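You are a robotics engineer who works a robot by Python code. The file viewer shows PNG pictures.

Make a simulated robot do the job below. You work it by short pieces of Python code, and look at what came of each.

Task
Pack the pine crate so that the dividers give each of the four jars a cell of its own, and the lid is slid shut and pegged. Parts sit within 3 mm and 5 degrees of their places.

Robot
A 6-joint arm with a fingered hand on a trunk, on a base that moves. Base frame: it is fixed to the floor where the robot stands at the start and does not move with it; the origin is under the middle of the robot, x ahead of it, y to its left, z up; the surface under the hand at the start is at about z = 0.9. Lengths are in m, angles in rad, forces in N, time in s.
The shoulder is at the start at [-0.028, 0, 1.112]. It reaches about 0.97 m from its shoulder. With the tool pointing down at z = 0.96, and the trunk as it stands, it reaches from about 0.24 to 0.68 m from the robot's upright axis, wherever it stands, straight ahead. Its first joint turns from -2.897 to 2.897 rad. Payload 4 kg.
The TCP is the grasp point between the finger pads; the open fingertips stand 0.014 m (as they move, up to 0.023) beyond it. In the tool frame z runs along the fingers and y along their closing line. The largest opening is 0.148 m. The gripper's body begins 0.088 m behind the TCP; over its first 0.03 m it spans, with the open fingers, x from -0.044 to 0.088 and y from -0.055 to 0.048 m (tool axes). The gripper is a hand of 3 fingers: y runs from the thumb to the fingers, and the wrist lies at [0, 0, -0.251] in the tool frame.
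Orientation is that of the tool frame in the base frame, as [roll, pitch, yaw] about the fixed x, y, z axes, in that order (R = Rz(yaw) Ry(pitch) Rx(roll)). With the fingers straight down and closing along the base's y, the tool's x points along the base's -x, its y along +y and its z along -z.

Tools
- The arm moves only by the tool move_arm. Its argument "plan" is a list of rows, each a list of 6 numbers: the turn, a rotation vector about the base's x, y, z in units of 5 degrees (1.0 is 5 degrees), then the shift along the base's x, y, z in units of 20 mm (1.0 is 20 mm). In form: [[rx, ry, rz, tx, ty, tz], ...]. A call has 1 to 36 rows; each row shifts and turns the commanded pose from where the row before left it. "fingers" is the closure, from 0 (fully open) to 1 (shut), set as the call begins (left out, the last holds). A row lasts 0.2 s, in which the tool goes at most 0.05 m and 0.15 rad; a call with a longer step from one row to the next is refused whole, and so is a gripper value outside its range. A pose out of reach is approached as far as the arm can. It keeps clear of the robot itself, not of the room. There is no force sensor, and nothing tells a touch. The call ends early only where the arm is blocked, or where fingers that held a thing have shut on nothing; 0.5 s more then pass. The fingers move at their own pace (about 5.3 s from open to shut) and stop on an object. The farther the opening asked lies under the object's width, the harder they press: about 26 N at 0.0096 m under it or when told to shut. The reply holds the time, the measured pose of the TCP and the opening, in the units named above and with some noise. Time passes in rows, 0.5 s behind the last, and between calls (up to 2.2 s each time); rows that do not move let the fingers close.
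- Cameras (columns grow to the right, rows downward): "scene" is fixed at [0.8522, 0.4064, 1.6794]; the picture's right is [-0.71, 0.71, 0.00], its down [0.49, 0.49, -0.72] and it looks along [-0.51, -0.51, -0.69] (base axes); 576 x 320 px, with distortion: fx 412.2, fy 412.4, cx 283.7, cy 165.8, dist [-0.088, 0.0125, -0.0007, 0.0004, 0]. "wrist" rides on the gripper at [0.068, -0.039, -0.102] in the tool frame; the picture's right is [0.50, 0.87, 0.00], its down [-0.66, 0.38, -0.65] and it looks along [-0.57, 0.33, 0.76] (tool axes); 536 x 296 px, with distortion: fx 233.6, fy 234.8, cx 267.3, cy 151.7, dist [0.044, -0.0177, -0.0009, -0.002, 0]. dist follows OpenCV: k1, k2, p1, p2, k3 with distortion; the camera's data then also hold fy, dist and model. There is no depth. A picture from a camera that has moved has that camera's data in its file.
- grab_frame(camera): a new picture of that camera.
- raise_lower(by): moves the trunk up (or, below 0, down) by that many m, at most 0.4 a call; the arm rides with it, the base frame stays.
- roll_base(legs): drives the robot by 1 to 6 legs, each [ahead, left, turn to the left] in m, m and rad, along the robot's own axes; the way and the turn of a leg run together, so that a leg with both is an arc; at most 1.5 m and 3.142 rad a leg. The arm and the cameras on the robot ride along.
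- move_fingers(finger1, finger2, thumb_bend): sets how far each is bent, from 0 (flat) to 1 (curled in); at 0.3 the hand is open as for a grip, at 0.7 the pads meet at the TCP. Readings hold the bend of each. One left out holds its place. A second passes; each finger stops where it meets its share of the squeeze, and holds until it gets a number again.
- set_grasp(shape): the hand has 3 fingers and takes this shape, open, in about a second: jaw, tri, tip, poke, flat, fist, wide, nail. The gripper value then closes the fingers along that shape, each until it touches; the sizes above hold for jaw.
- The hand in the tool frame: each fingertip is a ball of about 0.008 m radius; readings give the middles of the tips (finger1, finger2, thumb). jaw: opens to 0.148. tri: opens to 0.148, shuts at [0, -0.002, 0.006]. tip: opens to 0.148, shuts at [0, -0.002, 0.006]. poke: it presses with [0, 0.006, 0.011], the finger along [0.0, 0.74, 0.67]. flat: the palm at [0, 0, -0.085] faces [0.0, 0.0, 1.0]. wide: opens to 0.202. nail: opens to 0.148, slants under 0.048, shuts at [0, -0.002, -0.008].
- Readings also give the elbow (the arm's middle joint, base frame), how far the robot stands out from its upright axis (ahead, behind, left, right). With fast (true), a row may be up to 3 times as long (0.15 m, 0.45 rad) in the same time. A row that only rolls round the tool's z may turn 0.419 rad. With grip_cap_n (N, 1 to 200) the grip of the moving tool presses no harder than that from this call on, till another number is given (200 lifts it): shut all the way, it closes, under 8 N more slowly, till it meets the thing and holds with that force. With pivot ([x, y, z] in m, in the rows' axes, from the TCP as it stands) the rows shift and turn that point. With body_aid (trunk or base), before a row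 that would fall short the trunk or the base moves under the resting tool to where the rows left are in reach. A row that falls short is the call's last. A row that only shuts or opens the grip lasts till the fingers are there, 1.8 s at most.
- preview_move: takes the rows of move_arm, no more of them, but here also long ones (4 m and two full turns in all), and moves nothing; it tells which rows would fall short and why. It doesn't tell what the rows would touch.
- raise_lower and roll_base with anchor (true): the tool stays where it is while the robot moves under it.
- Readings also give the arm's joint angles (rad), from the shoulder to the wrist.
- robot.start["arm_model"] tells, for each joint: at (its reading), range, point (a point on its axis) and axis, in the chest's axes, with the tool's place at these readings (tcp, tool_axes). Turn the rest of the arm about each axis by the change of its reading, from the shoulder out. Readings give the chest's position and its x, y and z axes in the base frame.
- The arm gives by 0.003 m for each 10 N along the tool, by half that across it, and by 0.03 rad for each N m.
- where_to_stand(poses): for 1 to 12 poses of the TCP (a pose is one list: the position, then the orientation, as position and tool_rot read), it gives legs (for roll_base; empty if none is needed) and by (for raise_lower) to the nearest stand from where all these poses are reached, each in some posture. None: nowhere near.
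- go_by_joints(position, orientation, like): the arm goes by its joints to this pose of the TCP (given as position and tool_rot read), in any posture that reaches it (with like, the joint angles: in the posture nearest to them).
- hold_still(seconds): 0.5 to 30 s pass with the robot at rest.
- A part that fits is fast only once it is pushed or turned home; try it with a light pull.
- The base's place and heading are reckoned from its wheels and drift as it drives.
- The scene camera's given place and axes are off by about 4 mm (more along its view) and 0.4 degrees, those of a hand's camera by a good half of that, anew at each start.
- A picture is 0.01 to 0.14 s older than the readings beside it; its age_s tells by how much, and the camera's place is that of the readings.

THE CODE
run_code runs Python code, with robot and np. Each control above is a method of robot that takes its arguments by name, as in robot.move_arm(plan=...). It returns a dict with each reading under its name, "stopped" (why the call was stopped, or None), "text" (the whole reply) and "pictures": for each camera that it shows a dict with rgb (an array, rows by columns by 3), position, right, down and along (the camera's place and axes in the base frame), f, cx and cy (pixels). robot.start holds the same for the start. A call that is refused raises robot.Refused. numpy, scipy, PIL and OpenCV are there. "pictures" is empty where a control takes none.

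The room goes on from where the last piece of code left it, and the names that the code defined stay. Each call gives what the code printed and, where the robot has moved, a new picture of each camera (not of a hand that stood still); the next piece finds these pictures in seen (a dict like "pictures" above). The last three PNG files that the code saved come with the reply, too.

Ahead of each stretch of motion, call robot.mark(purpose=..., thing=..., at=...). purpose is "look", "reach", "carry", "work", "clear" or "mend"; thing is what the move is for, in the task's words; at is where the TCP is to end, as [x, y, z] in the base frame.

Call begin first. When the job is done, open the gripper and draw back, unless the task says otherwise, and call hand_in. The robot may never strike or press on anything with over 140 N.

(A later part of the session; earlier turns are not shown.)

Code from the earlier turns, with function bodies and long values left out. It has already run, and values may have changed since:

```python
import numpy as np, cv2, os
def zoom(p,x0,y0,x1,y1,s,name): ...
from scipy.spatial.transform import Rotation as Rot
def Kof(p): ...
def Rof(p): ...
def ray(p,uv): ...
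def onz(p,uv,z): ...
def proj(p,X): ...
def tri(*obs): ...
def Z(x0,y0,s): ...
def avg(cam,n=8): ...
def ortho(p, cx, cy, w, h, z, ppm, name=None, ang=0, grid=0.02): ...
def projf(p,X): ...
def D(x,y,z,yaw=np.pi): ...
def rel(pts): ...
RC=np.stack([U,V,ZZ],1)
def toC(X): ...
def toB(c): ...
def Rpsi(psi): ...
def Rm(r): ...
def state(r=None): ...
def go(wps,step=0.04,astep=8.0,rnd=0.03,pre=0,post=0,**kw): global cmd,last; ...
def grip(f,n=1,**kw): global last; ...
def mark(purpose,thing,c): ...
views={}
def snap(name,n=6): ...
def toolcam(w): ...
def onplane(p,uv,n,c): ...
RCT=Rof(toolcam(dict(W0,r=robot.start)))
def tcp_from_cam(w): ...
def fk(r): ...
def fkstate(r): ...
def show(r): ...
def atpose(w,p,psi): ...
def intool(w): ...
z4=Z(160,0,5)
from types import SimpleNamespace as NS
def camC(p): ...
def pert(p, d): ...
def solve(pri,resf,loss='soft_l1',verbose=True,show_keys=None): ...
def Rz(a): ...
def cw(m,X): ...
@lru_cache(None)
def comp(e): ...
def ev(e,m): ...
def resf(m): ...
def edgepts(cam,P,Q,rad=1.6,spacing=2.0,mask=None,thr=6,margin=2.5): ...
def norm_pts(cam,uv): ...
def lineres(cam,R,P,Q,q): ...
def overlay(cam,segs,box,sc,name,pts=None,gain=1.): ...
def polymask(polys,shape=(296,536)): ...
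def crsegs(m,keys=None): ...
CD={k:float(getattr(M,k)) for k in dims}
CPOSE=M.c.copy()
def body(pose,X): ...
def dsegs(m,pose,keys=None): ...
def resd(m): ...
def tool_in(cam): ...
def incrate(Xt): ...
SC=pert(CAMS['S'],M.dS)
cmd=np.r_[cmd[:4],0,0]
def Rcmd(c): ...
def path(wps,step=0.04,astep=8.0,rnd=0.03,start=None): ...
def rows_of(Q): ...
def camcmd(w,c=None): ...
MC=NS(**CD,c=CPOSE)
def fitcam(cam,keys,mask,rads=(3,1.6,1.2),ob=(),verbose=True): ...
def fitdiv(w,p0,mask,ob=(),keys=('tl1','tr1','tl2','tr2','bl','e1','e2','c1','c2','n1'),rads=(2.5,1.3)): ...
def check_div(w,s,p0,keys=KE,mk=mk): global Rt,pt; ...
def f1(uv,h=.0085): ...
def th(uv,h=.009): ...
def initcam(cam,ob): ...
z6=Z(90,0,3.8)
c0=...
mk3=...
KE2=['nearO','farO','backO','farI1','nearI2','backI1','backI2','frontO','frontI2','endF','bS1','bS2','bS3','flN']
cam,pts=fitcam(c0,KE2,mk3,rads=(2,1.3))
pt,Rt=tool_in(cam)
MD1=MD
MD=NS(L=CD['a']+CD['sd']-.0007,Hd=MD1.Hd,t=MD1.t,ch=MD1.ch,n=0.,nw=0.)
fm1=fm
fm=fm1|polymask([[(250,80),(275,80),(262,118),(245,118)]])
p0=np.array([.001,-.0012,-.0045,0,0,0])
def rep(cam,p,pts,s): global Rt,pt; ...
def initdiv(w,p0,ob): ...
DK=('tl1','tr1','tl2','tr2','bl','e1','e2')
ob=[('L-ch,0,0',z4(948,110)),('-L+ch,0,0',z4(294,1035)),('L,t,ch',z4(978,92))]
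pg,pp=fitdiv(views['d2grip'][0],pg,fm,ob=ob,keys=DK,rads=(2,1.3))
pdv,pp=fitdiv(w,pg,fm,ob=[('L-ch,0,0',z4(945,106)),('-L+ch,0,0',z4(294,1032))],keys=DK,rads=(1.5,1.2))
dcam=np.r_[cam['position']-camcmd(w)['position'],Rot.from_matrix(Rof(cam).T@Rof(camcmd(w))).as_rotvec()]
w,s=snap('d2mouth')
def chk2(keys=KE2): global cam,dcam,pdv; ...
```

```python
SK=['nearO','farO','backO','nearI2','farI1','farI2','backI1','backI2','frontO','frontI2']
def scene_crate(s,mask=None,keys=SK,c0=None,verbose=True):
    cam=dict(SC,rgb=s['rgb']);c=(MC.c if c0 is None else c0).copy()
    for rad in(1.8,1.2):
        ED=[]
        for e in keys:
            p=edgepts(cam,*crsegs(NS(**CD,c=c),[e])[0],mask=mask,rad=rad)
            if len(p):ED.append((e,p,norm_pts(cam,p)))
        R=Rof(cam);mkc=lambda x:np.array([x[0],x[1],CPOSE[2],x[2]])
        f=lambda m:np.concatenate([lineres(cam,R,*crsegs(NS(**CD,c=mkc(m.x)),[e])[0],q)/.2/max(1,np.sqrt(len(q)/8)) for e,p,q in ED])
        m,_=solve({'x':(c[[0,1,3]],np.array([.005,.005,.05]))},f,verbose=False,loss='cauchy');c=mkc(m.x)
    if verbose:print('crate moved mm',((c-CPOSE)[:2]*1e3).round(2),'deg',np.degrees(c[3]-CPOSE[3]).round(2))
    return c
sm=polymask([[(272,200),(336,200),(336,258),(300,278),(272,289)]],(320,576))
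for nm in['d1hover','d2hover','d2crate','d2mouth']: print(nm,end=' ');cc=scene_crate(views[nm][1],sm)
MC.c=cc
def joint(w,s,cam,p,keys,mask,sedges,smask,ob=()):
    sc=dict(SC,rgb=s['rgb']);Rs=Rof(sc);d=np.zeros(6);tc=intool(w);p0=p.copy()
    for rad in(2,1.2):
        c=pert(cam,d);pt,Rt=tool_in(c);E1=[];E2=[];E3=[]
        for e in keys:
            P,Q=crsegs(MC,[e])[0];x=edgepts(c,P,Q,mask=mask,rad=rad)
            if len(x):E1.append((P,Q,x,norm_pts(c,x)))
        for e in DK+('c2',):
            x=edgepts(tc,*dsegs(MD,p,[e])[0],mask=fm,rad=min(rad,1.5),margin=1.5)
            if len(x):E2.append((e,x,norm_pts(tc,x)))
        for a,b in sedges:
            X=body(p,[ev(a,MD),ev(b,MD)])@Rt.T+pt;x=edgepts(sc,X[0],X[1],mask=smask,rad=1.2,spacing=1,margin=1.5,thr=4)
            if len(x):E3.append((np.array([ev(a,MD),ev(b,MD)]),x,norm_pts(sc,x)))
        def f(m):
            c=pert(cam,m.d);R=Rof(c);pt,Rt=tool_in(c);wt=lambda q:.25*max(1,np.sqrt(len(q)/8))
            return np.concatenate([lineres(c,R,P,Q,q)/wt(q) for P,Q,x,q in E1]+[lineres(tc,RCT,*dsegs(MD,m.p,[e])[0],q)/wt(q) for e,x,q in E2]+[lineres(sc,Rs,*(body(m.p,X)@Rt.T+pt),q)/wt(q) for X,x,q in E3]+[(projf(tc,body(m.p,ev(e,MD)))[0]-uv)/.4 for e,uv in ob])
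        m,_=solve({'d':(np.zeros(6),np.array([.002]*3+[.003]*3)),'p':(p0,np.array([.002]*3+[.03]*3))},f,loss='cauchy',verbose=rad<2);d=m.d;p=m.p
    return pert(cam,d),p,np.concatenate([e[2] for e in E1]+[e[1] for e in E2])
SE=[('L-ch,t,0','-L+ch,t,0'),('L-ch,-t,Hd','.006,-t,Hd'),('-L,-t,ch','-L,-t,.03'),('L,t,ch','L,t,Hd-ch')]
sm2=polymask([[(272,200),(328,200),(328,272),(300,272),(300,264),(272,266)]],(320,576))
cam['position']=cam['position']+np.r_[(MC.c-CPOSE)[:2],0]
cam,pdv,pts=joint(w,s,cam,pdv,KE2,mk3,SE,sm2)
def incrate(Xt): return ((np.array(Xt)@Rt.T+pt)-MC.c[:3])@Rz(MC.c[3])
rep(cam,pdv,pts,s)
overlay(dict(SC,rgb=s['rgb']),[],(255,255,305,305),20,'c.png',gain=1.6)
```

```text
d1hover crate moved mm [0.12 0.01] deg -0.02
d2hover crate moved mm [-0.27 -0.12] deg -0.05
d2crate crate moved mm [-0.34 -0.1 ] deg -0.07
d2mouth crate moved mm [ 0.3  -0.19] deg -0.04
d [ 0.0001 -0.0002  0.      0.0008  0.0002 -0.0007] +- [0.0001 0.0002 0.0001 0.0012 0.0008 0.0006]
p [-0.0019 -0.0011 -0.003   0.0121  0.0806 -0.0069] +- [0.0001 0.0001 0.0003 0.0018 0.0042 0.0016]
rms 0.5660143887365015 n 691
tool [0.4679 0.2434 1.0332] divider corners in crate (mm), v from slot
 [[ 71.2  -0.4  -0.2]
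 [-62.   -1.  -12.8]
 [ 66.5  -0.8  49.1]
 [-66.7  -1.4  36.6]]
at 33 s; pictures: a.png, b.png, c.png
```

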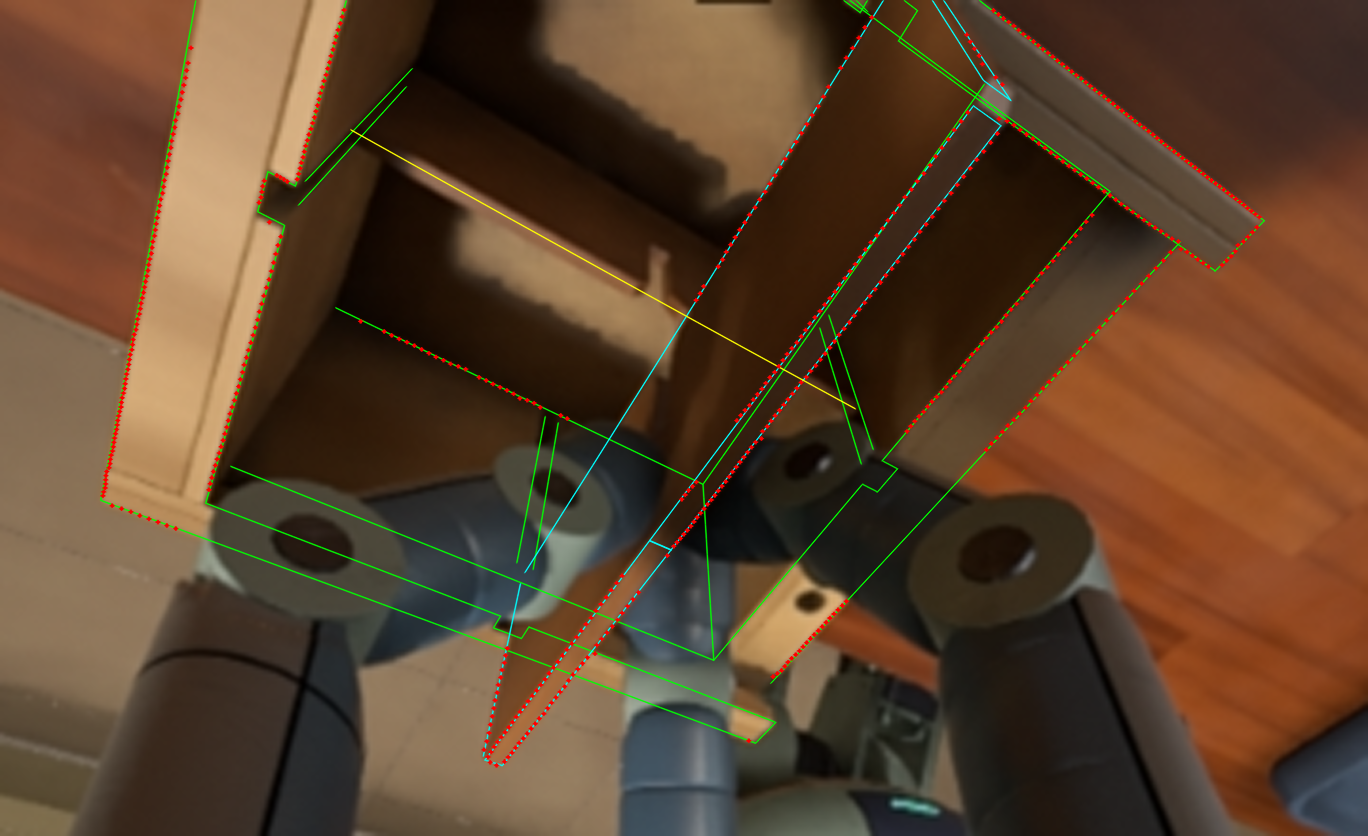

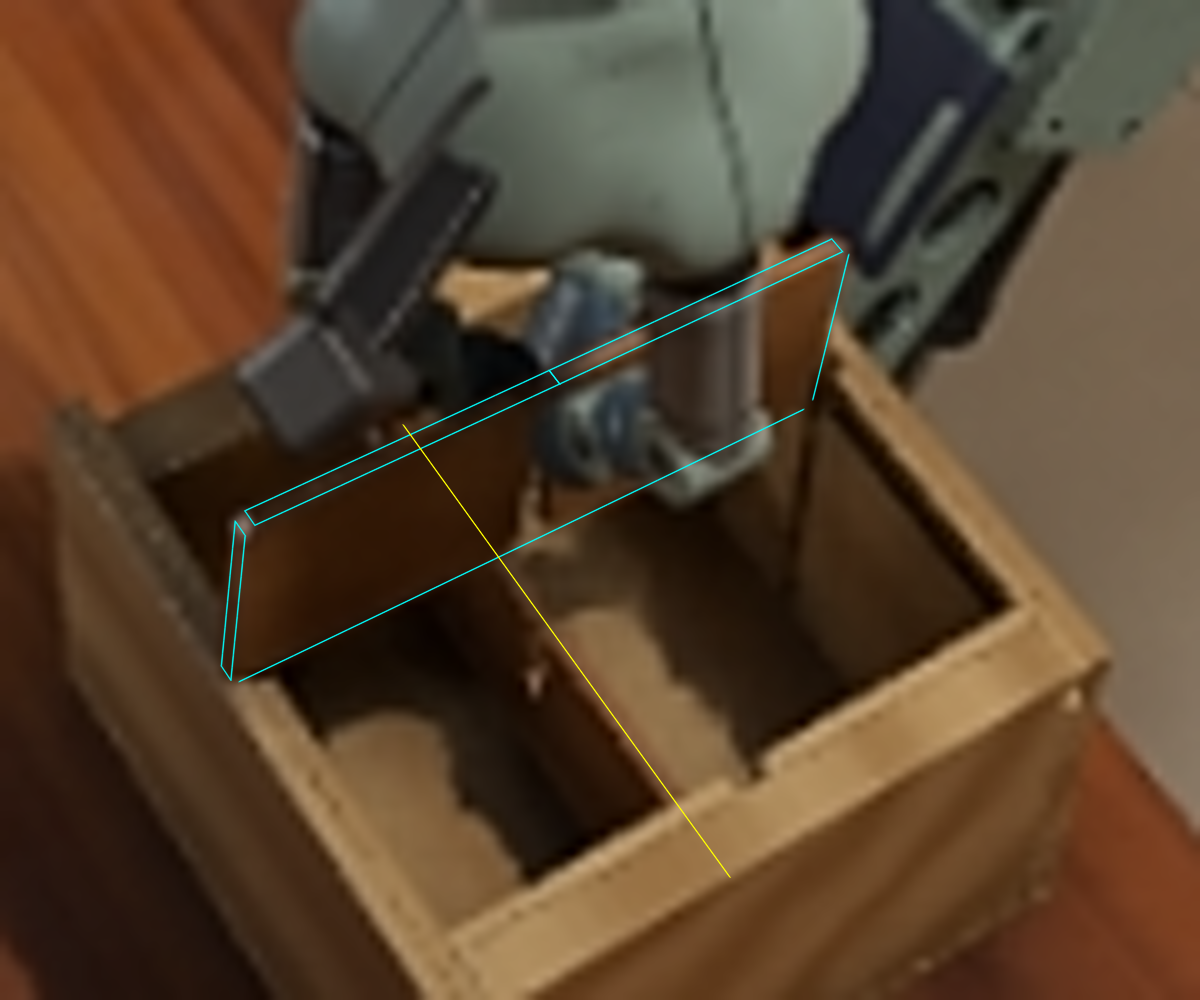

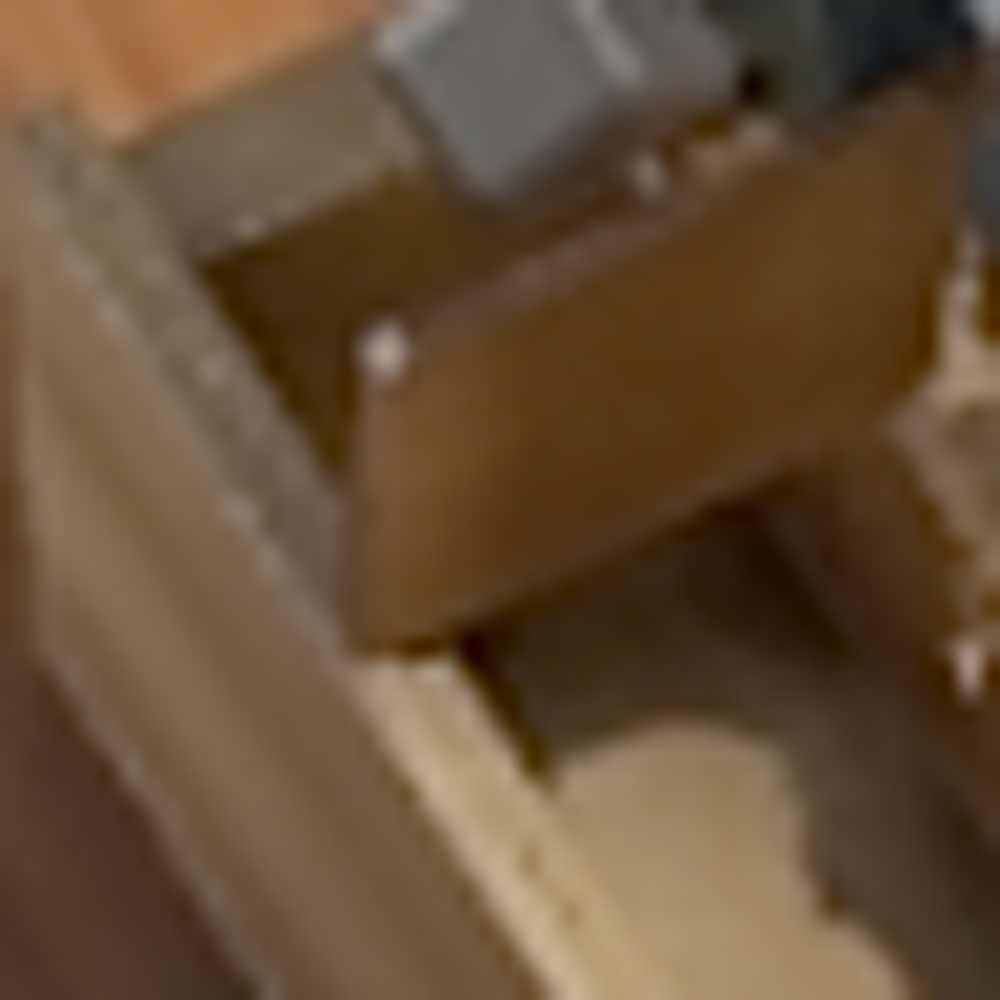

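```python
mark('mend','divider with the notch down',[.4625,.2468,1.041])
go([[.4625,.2468,1.0415,0,-.5,4.3]],step=0.01,astep=4)
w,s=snap('d2level')
MC.c=scene_crate(s,sm)
def chk3(keys=KE2):
    global cam,pdv,dcam
    cam,pts=fitcam(pert(camcmd(w),dcam),keys,mk3,rads=(4,2.5,1.5),verbose=False)
    pdv,pp=fitdiv(w,pdv,fm,keys=DK+('c2',),rads=(2,1.5))
    cam,pdv,pts=joint(w,s,cam,pdv,keys,mk3,SE,sm2)
    dcam=np.r_[cam['position']-camcmd(w)['position'],Rot.from_matrix(Rof(cam).T@Rof(camcmd(w))).as_rotvec()]
    rep(cam,pdv,pts,s)
chk3()
```

```text
4 rows
t 34.1 cmd [ 0.4625  0.2468  1.0415  0.     -0.5     4.3   ] grip 0.0045 stopped None
  read-cmd [ 1.1 -2.2  0.6] 0.23 [-4.23 -0.51]  fk-cmd [ 0.3 -1.9 -0.3] 0.25 [-4.25 -0.74]
  tips [[0.0046, 0.0033, 0.004], [-0.0046, 0.0044, 0.0054], [0.0001, -0.0086, 0.0052]] q [-0.826, 0.475, 0.0, 1.44, -0.065, 1.189, 2.419] chest [0.0171, -0.161, 1.1161] [-0.263, 0.054]
crate moved mm [ 0.32 -0.18] deg -0.04
p [-0.001  -0.0014 -0.0035  0.0068  0.028  -0.009 ] +- [0.0001 0.0001 0.0003 0.0018 0.0046 0.0017]
rms 0.3988045789780673 n 250
d [-0.0001  0.0002 -0.     -0.0007 -0.0002  0.0007] +- [0.0002 0.0002 0.0001 0.0012 0.0009 0.0008]
p [-0.0009 -0.0015 -0.0037  0.0063  0.0246 -0.0085] +- [0.0001 0.0001 0.0004 0.0018 0.0041 0.0015]
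rms 0.6374745194900311 n 693
tool [0.4672 0.2439 1.0408] divider corners in crate (mm), v from slot
 [[ 64.8   0.1  -1.5]
 [-68.8  -0.9   5. ]
 [ 67.2   0.3  48. ]
 [-66.4  -0.7  54.5]]
at 34 s; pictures: scene, wrist, a.png, b.png
```

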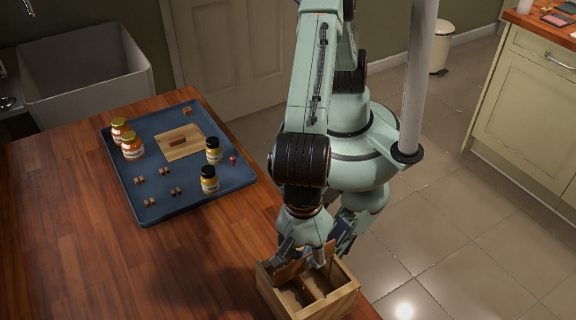

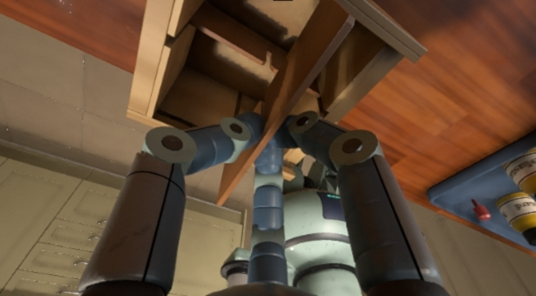

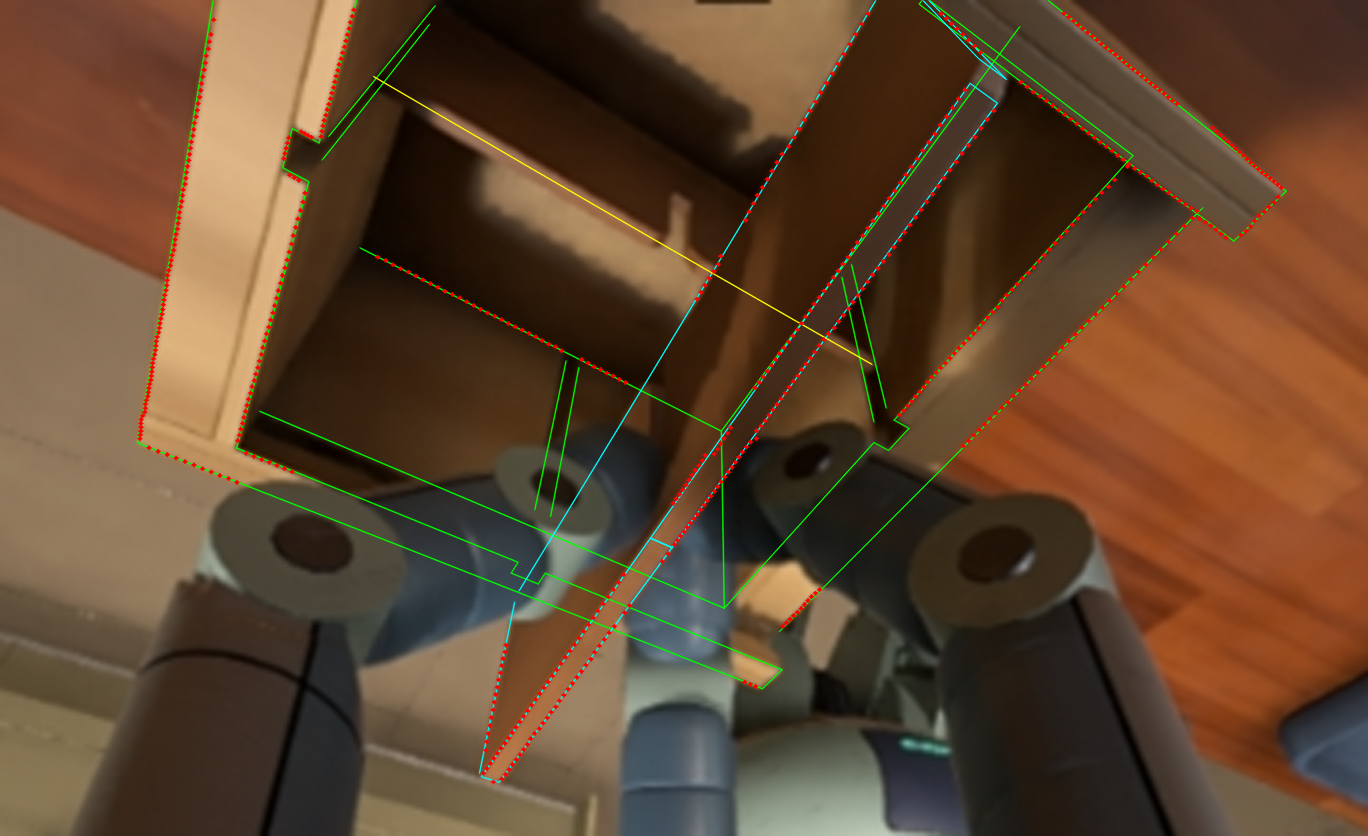

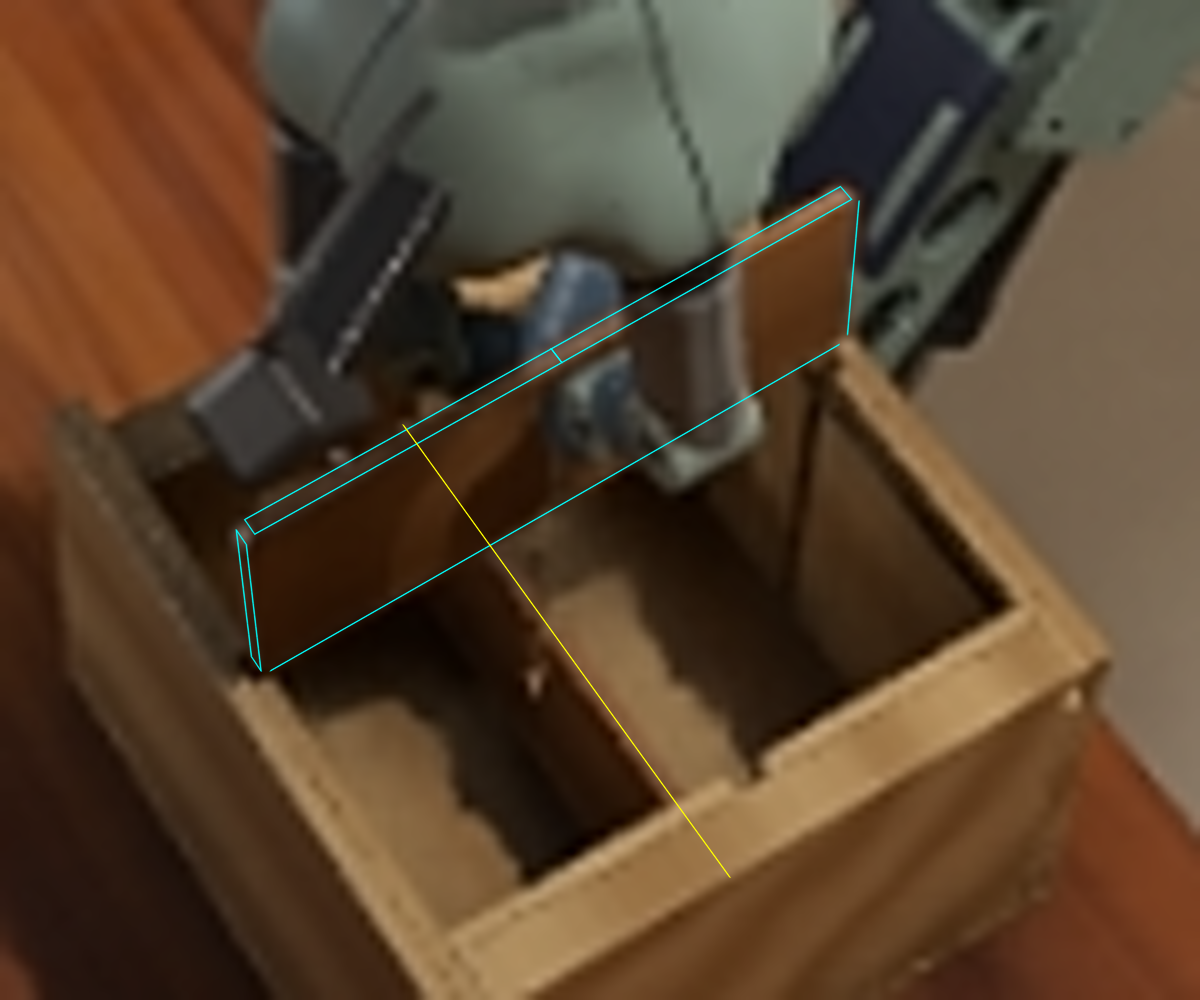

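```python
go([[.4623,.2470,1.040,-.35,-.5,1.5]],step=0.01,astep=3)
w,s=snap('d2level2');MC.c=scene_crate(s,sm);chk3()
```

```text
3 rows
t 35.1 cmd [ 0.4623  0.247   1.04   -0.35   -0.5     1.5   ] grip 0.0045 stopped None
  read-cmd [ 1.2 -2.   1.6] 0.18 [-1.55 -0.66]  fk-cmd [ 0.5 -1.2  0.8] 0.17 [-1.54 -0.67]
  tips [[0.0046, 0.0033, 0.004], [-0.0046, 0.0044, 0.0054], [0.0001, -0.0086, 0.0052]] q [-0.843, 0.456, 0.0, 1.475, -0.105, 1.143, 2.461] chest [0.017, -0.161, 1.1161] [-0.263, 0.054]
crate moved mm [ 0.32 -0.18] deg -0.04
p [-0.0006 -0.0015 -0.0038  0.0061  0.0206 -0.0073] +- [0.0001 0.0001 0.0003 0.0017 0.0044 0.0016]
rms 0.47068694080969076 n 256
d [ 0.      0.0001 -0.     -0.0004  0.0001  0.0001] +- [0.0002 0.0002 0.0001 0.0011 0.0008 0.0006]
p [-0.0006 -0.0014 -0.0036  0.0077  0.0176 -0.0062] +- [0.0001 0.0001 0.0003 0.0017 0.0044 0.0016]
rms 0.5670999411795392 n 700
tool [0.467  0.2443 1.0406] divider corners in crate (mm), v from slot
 [[ 66.8  -0.2   0.6]
 [-67.    0.    1.8]
 [ 67.2  -0.1  50.2]
 [-66.6   0.2  51.4]]
at 35 s; pictures: scene, wrist, a.png, b.png
```

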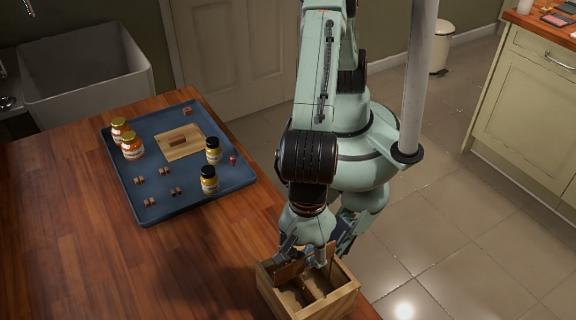

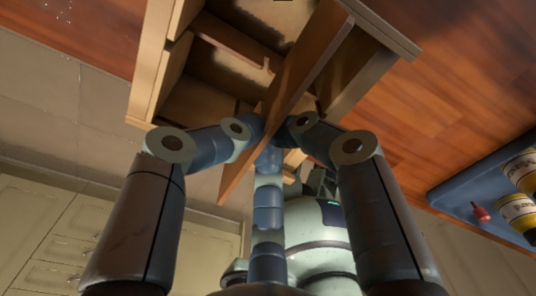

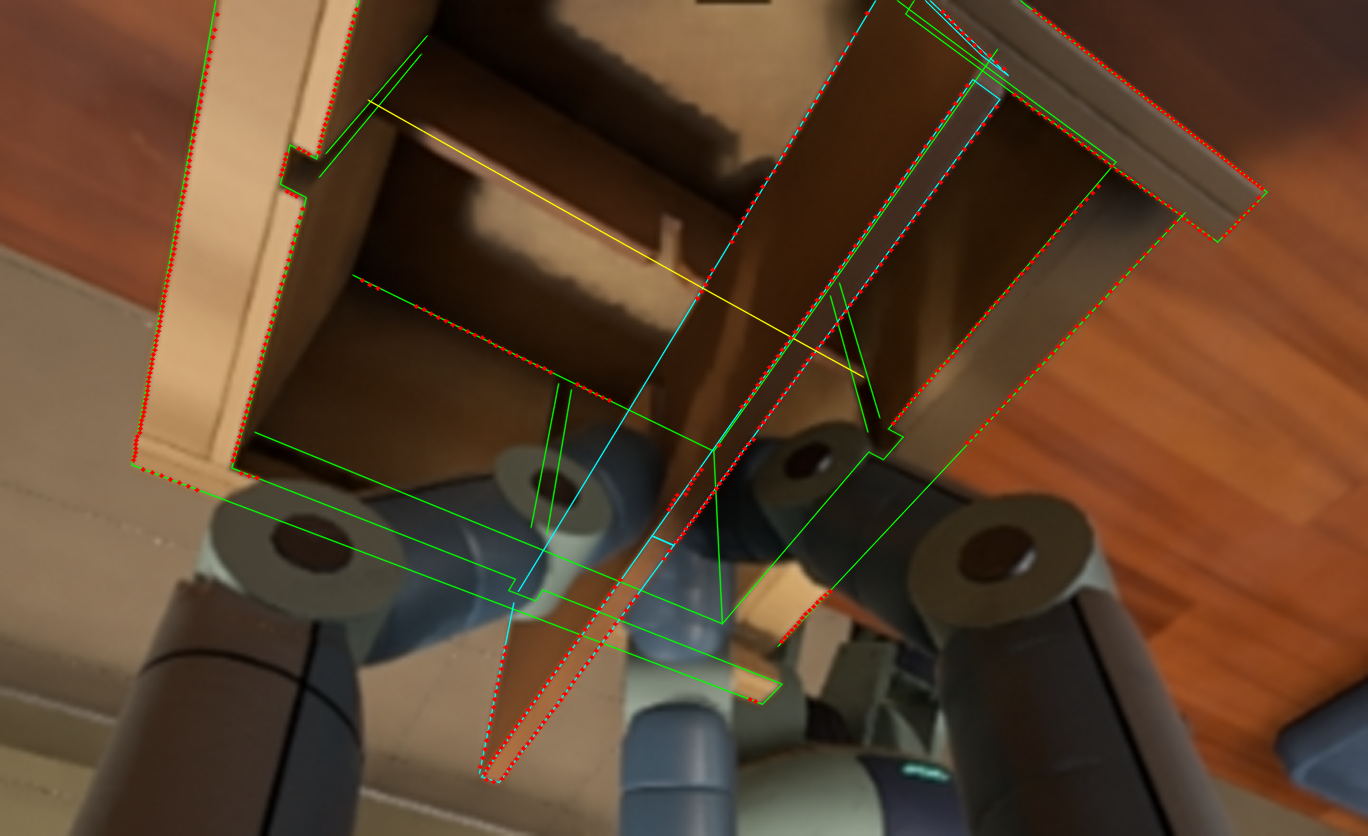

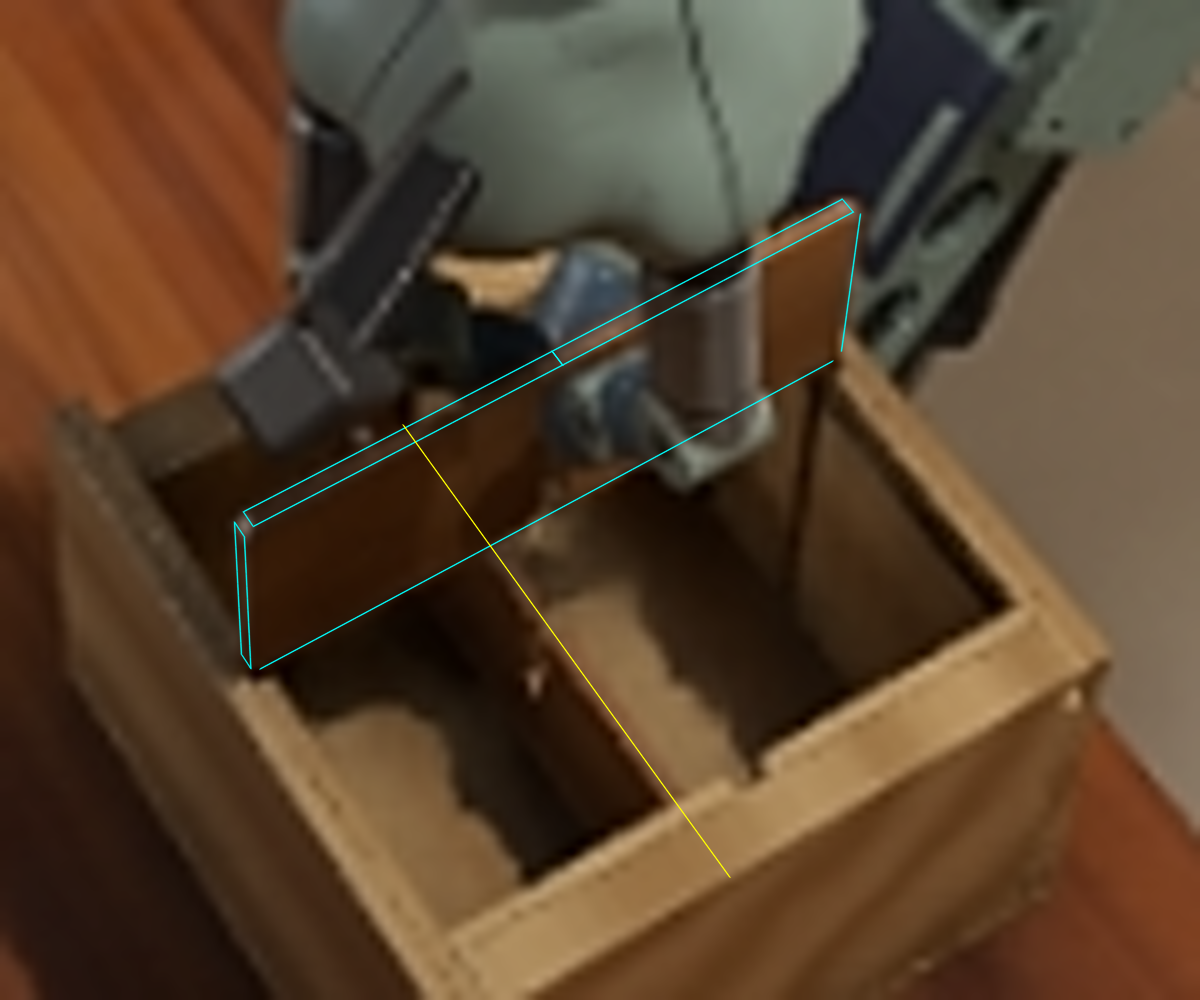

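```python
mark('carry','divider with the notch down',[.4622,.247,.968])
go([[.4621,.2470,1.016,-.35,-.5,1.1]],step=0.006)
w,s=snap('d2in');MC.c=scene_crate(s,sm);SE=[SE[0]];chk3()
```

```text
7 rows
t 36.8 cmd [ 0.4621  0.247   1.016  -0.35   -0.5     1.1   ] grip 0.0045 stopped None
  read-cmd [ 1.7 -2.6  1. ] 0.18 [-1.2  -0.32]  fk-cmd [ 1.1 -1.9  0.9] 0.11 [-1.37 -0.33]
  tips [[0.0046, 0.0033, 0.004], [-0.0046, 0.0044, 0.0054], [0.0001, -0.0086, 0.0052]] q [-0.836, 0.475, 0.0, 1.515, -0.106, 1.077, 2.461] chest [0.017, -0.161, 1.1161] [-0.263, 0.054]
crate moved mm [ 0.33 -0.19] deg -0.04
p [-0.0006 -0.002  -0.0051  0.0014  0.0348 -0.012 ] +- [0.0001 0.0001 0.0003 0.0016 0.0039 0.0014]
rms 0.5436537485941969 n 252
d [-0.      0.     -0.      0.      0.0001  0.0002] +- [0.0001 0.0002 0.0001 0.0011 0.0007 0.0006]
p [-0.0007 -0.002  -0.0051  0.0012  0.0354 -0.0123] +- [0.0001 0.0001 0.0003 0.0017 0.004  0.0015]
rms 0.4279219227347333 n 701
tool [0.4673 0.2442 1.0165] divider corners in crate (mm), v from slot
 [[ 68.1   0.8 -20.5]
 [-65.7   0.1 -22.3]
 [ 67.4   0.9  29.1]
 [-66.4   0.2  27.3]]
at 37 s; pictures: scene, wrist, a.png, b.png
```

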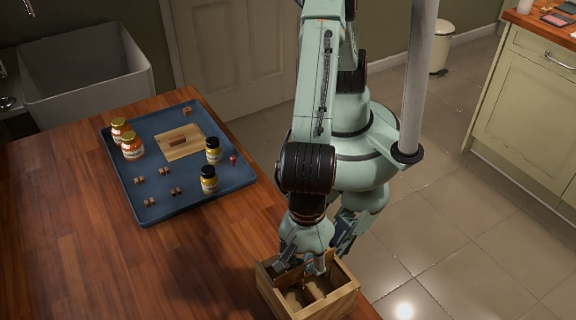

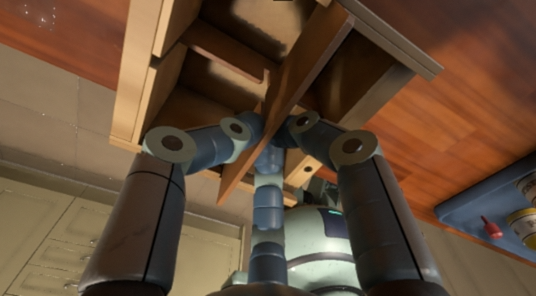

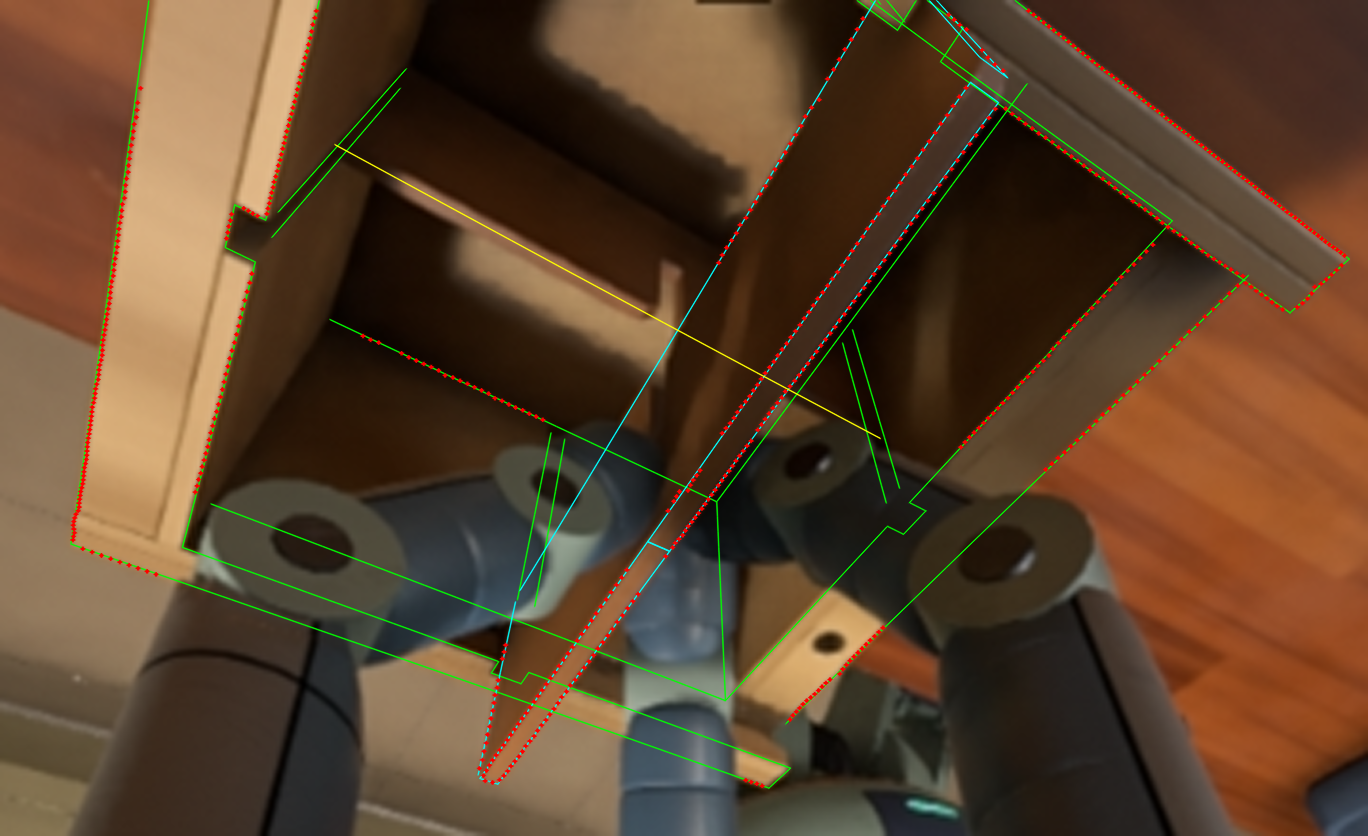

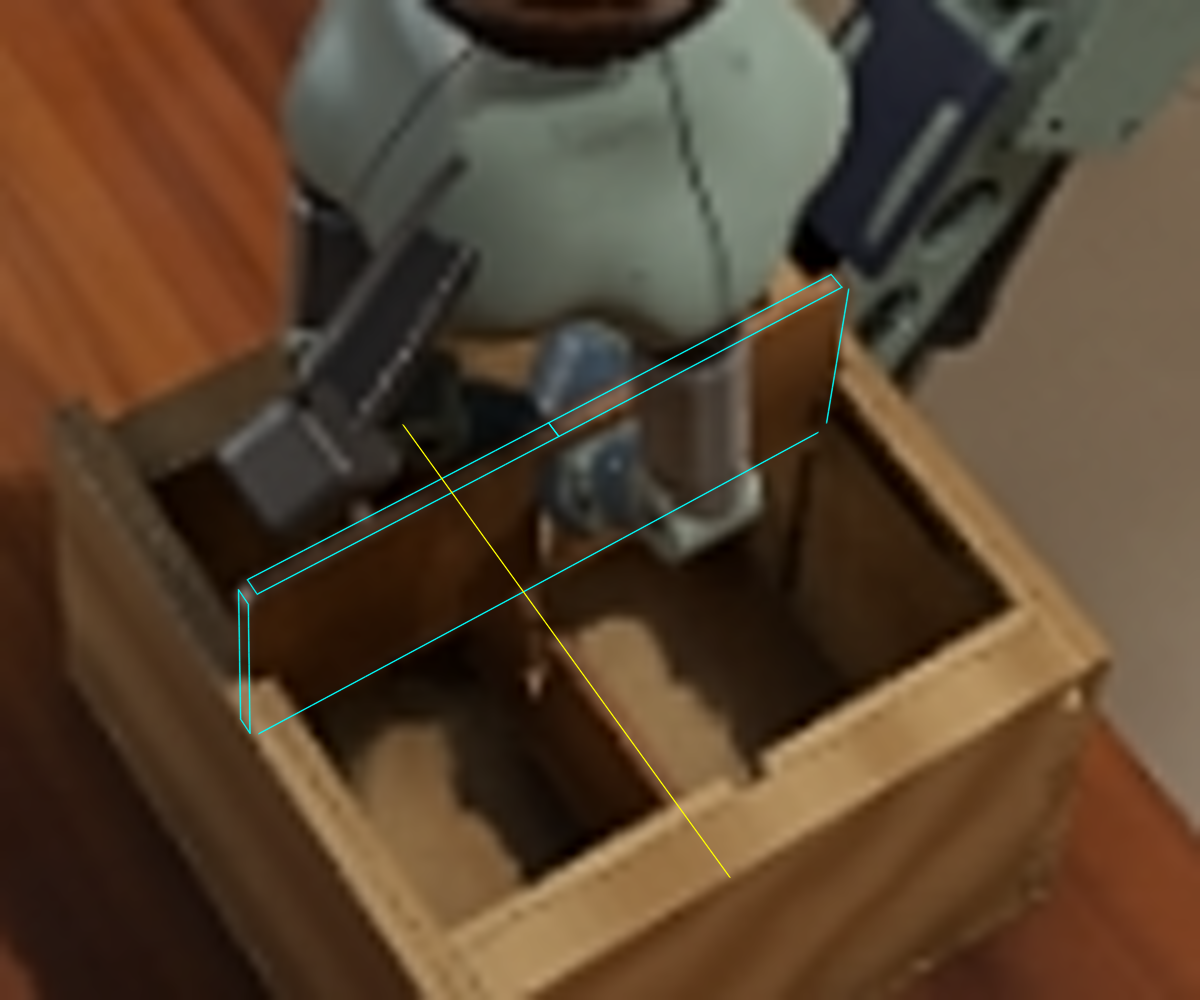

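```python
go([[.4616,.2470,.995,-.4,-.5,1.2],[.4616,.2470,.968,-.4,-.5,1.2]],step=0.009)
w,s=snap('d2down');MC.c=scene_crate(s,sm)
cam,pts=fitcam(pert(camcmd(w),dcam),KE2,mk3,rads=(5,3,1.5));pdv,pp=fitdiv(w,pdv,fm,keys=('tl1','tr1','tl2','tr2','bl'),rads=(1.5,));rep(cam,pdv,np.r_[pts,pp],s)
overlay(cam,[],(160,0,400,230),5,'c.png',gain=1.7)
```

```text
8 rows
t 38.6 cmd [ 0.4616  0.247   0.968  -0.4    -0.5     1.2   ] grip 0.0046 stopped None
  read-cmd [ 1.2 -2.7  1.5] 0.23 [-1.2  -0.26]  fk-cmd [ 0.6 -1.1  1.7] 0.27 [-1.27 -0.24]
  tips [[0.0046, 0.0033, 0.004], [-0.0046, 0.0044, 0.0054], [0.0001, -0.0086, 0.0052]] q [-0.829, 0.531, 0.0, 1.567, -0.113, 0.967, 2.466] chest [0.017, -0.1611, 1.1162] [-0.263, 0.054]
crate moved mm [ 0.3  -0.21] deg -0.03
d [-0.0008  0.001   0.0006 -0.0042 -0.0007  0.0033] +- [0.0001 0.0001 0.0001 0.0008 0.0007 0.0006]
rms 0.9218981338810526 n 337
p [-0.0008 -0.0027 -0.0071 -0.0031  0.0219 -0.0061] +- [0.002  0.0004 0.0011 0.0034 0.0182 0.0069]
rms 0.32558102809655687 n 222
tool [0.4662 0.2445 0.9692] divider corners in crate (mm), v from slot
 [[ 66.3   1.2 -66.6]
 [-67.5   1.  -66.5]
 [ 66.4   1.7 -17.1]
 [-67.4   1.6 -16.9]]
at 39 s; pictures: scene, wrist, a.png, b.png, c.png
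```

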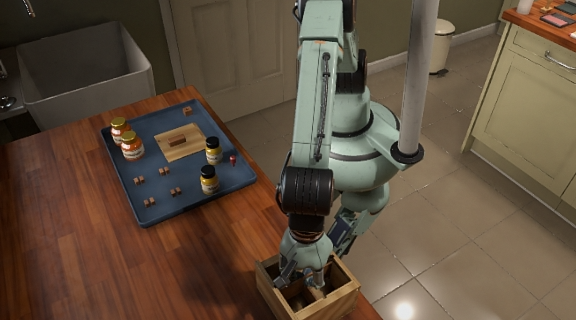

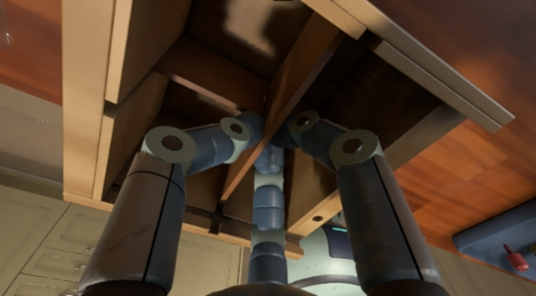

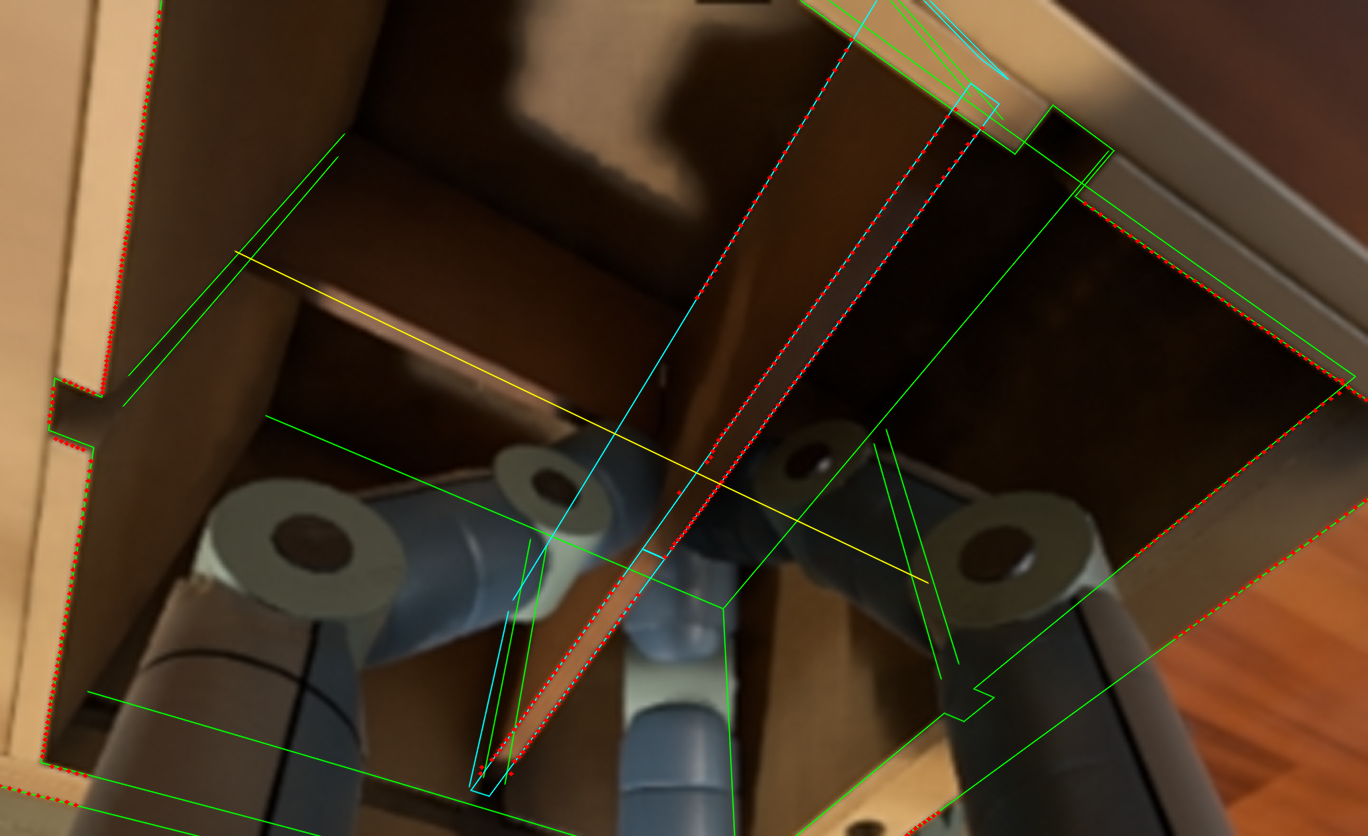

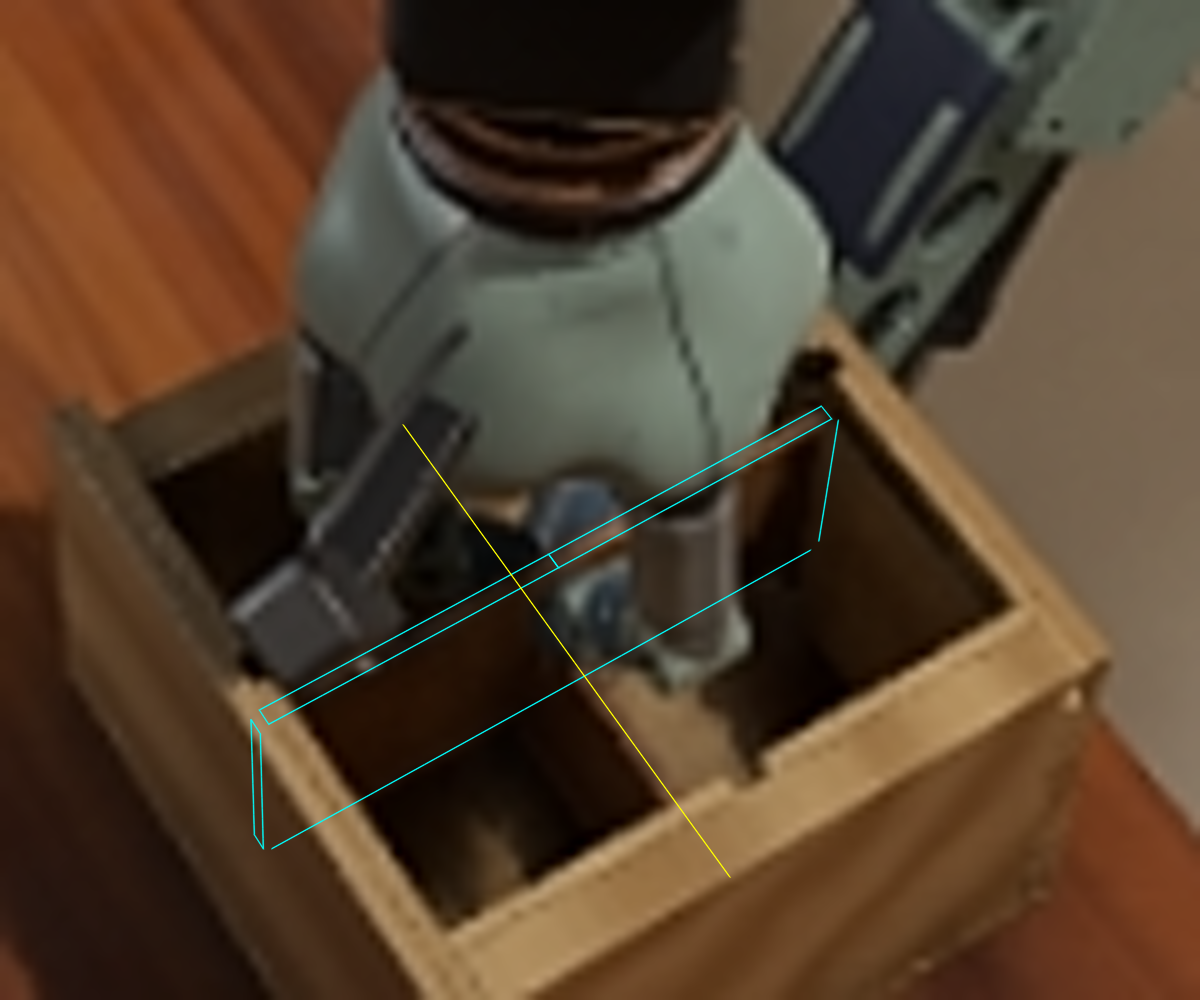

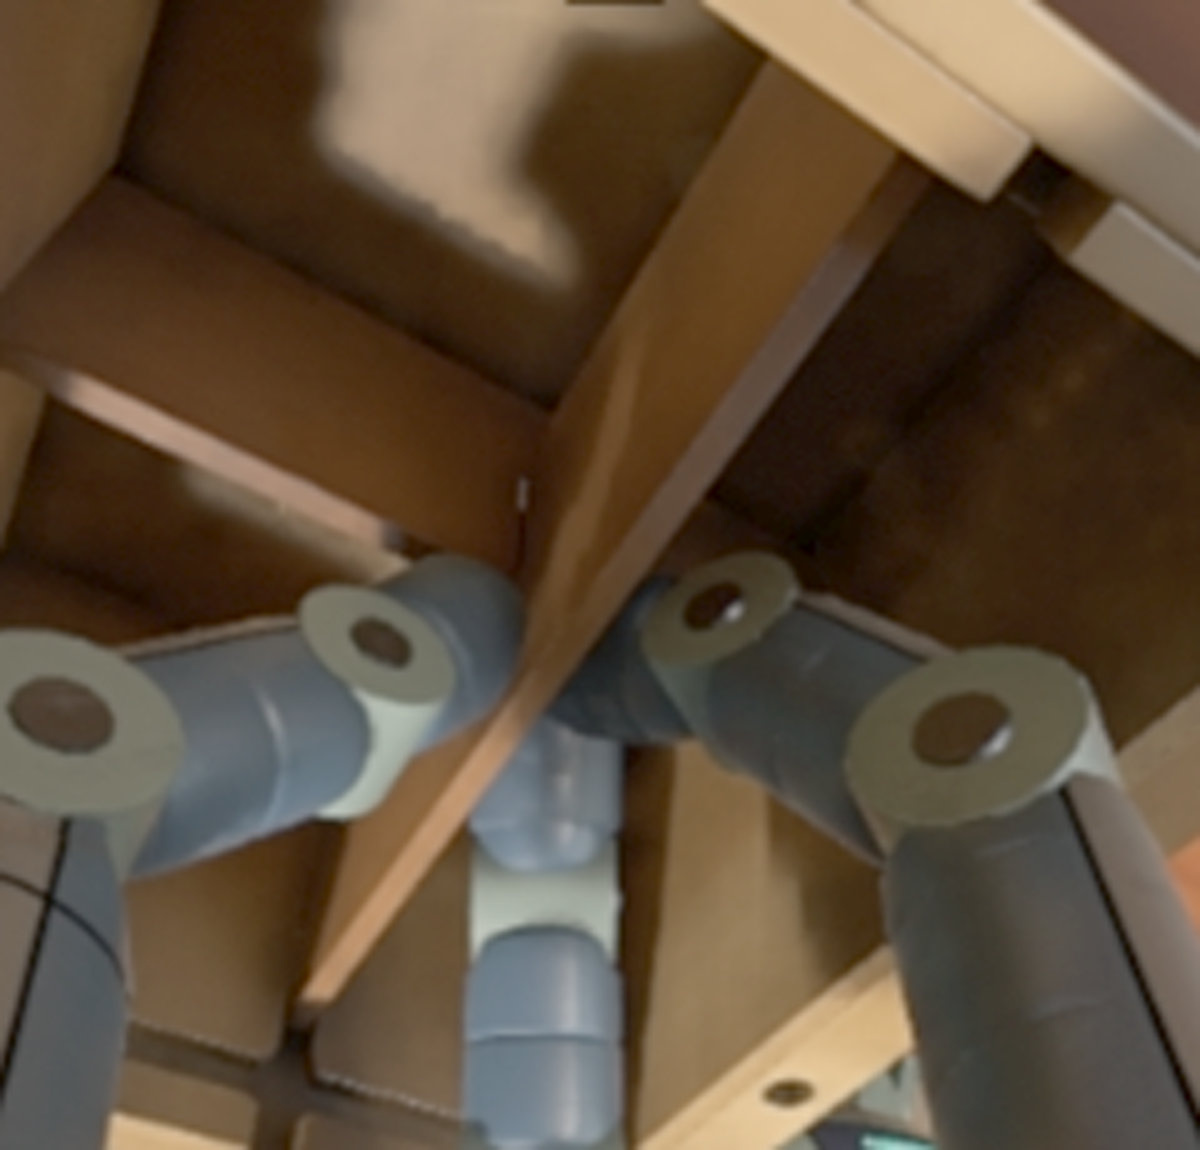

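```python
mark('clear','divider with the notch down',[.4616,.2455,.969])
go([[.4616,.2455,.969,-.4,-.5,1.2]],pre=1,fingers=0.86)
w,s=snap('d2rel');MC.c=scene_crate(s,sm)
cam,pts=fitcam(pert(camcmd(w),dcam),KE2,mk3,rads=(5,3,1.5))
def divsegs():
    zt=-CD['H']+MD.Hd;t=MD.t;vs=CD['vs']
    return [(*cw(MC,[[k*t,-.058,zt],[k*t,.058,zt]]),(255,255,0)) for k in(-1,1)]+[(*cw(MC,[[-.0636,vs+k*t,zt],[.0636,vs+k*t,zt]]),(255,255,0)) for k in(-1,1)]
overlay(cam,divsegs(),(120,0,400,230),4.5,'c.png',gain=1.7);overlay(dict(SC,rgb=s['rgb']),divsegs(),(250,220,370,320),10,'b.png',gain=1.5)
```

```text
2 rows
t 39.9 cmd [ 0.4616  0.2455  0.969  -0.4    -0.5     1.2   ] grip 0.0259 stopped None
  read-cmd [-0.4 -1.1  2.5] 0.11 [-1.32 -0.08]  fk-cmd [ 0.8 -0.8  2.1] 0.24 [-1.17 -0.04]
  tips [[0.0158, 0.009, 0.0052], [-0.016, 0.009, 0.0047], [0.0002, -0.0221, 0.0057]] q [-0.827, 0.525, 0.0, 1.573, -0.112, 0.963, 2.464] chest [0.0169, -0.1612, 1.1161] [-0.263, 0.054]
crate moved mm [ 0.29 -0.21] deg -0.03
d [-0.0017  0.0011  0.0005 -0.0035 -0.0021  0.0054] +- [0.0001 0.0001 0.0001 0.0008 0.0006 0.0007]
rms 0.7322344294008605 n 290
at 40 s; pictures: scene, wrist, c.png, b.png
```

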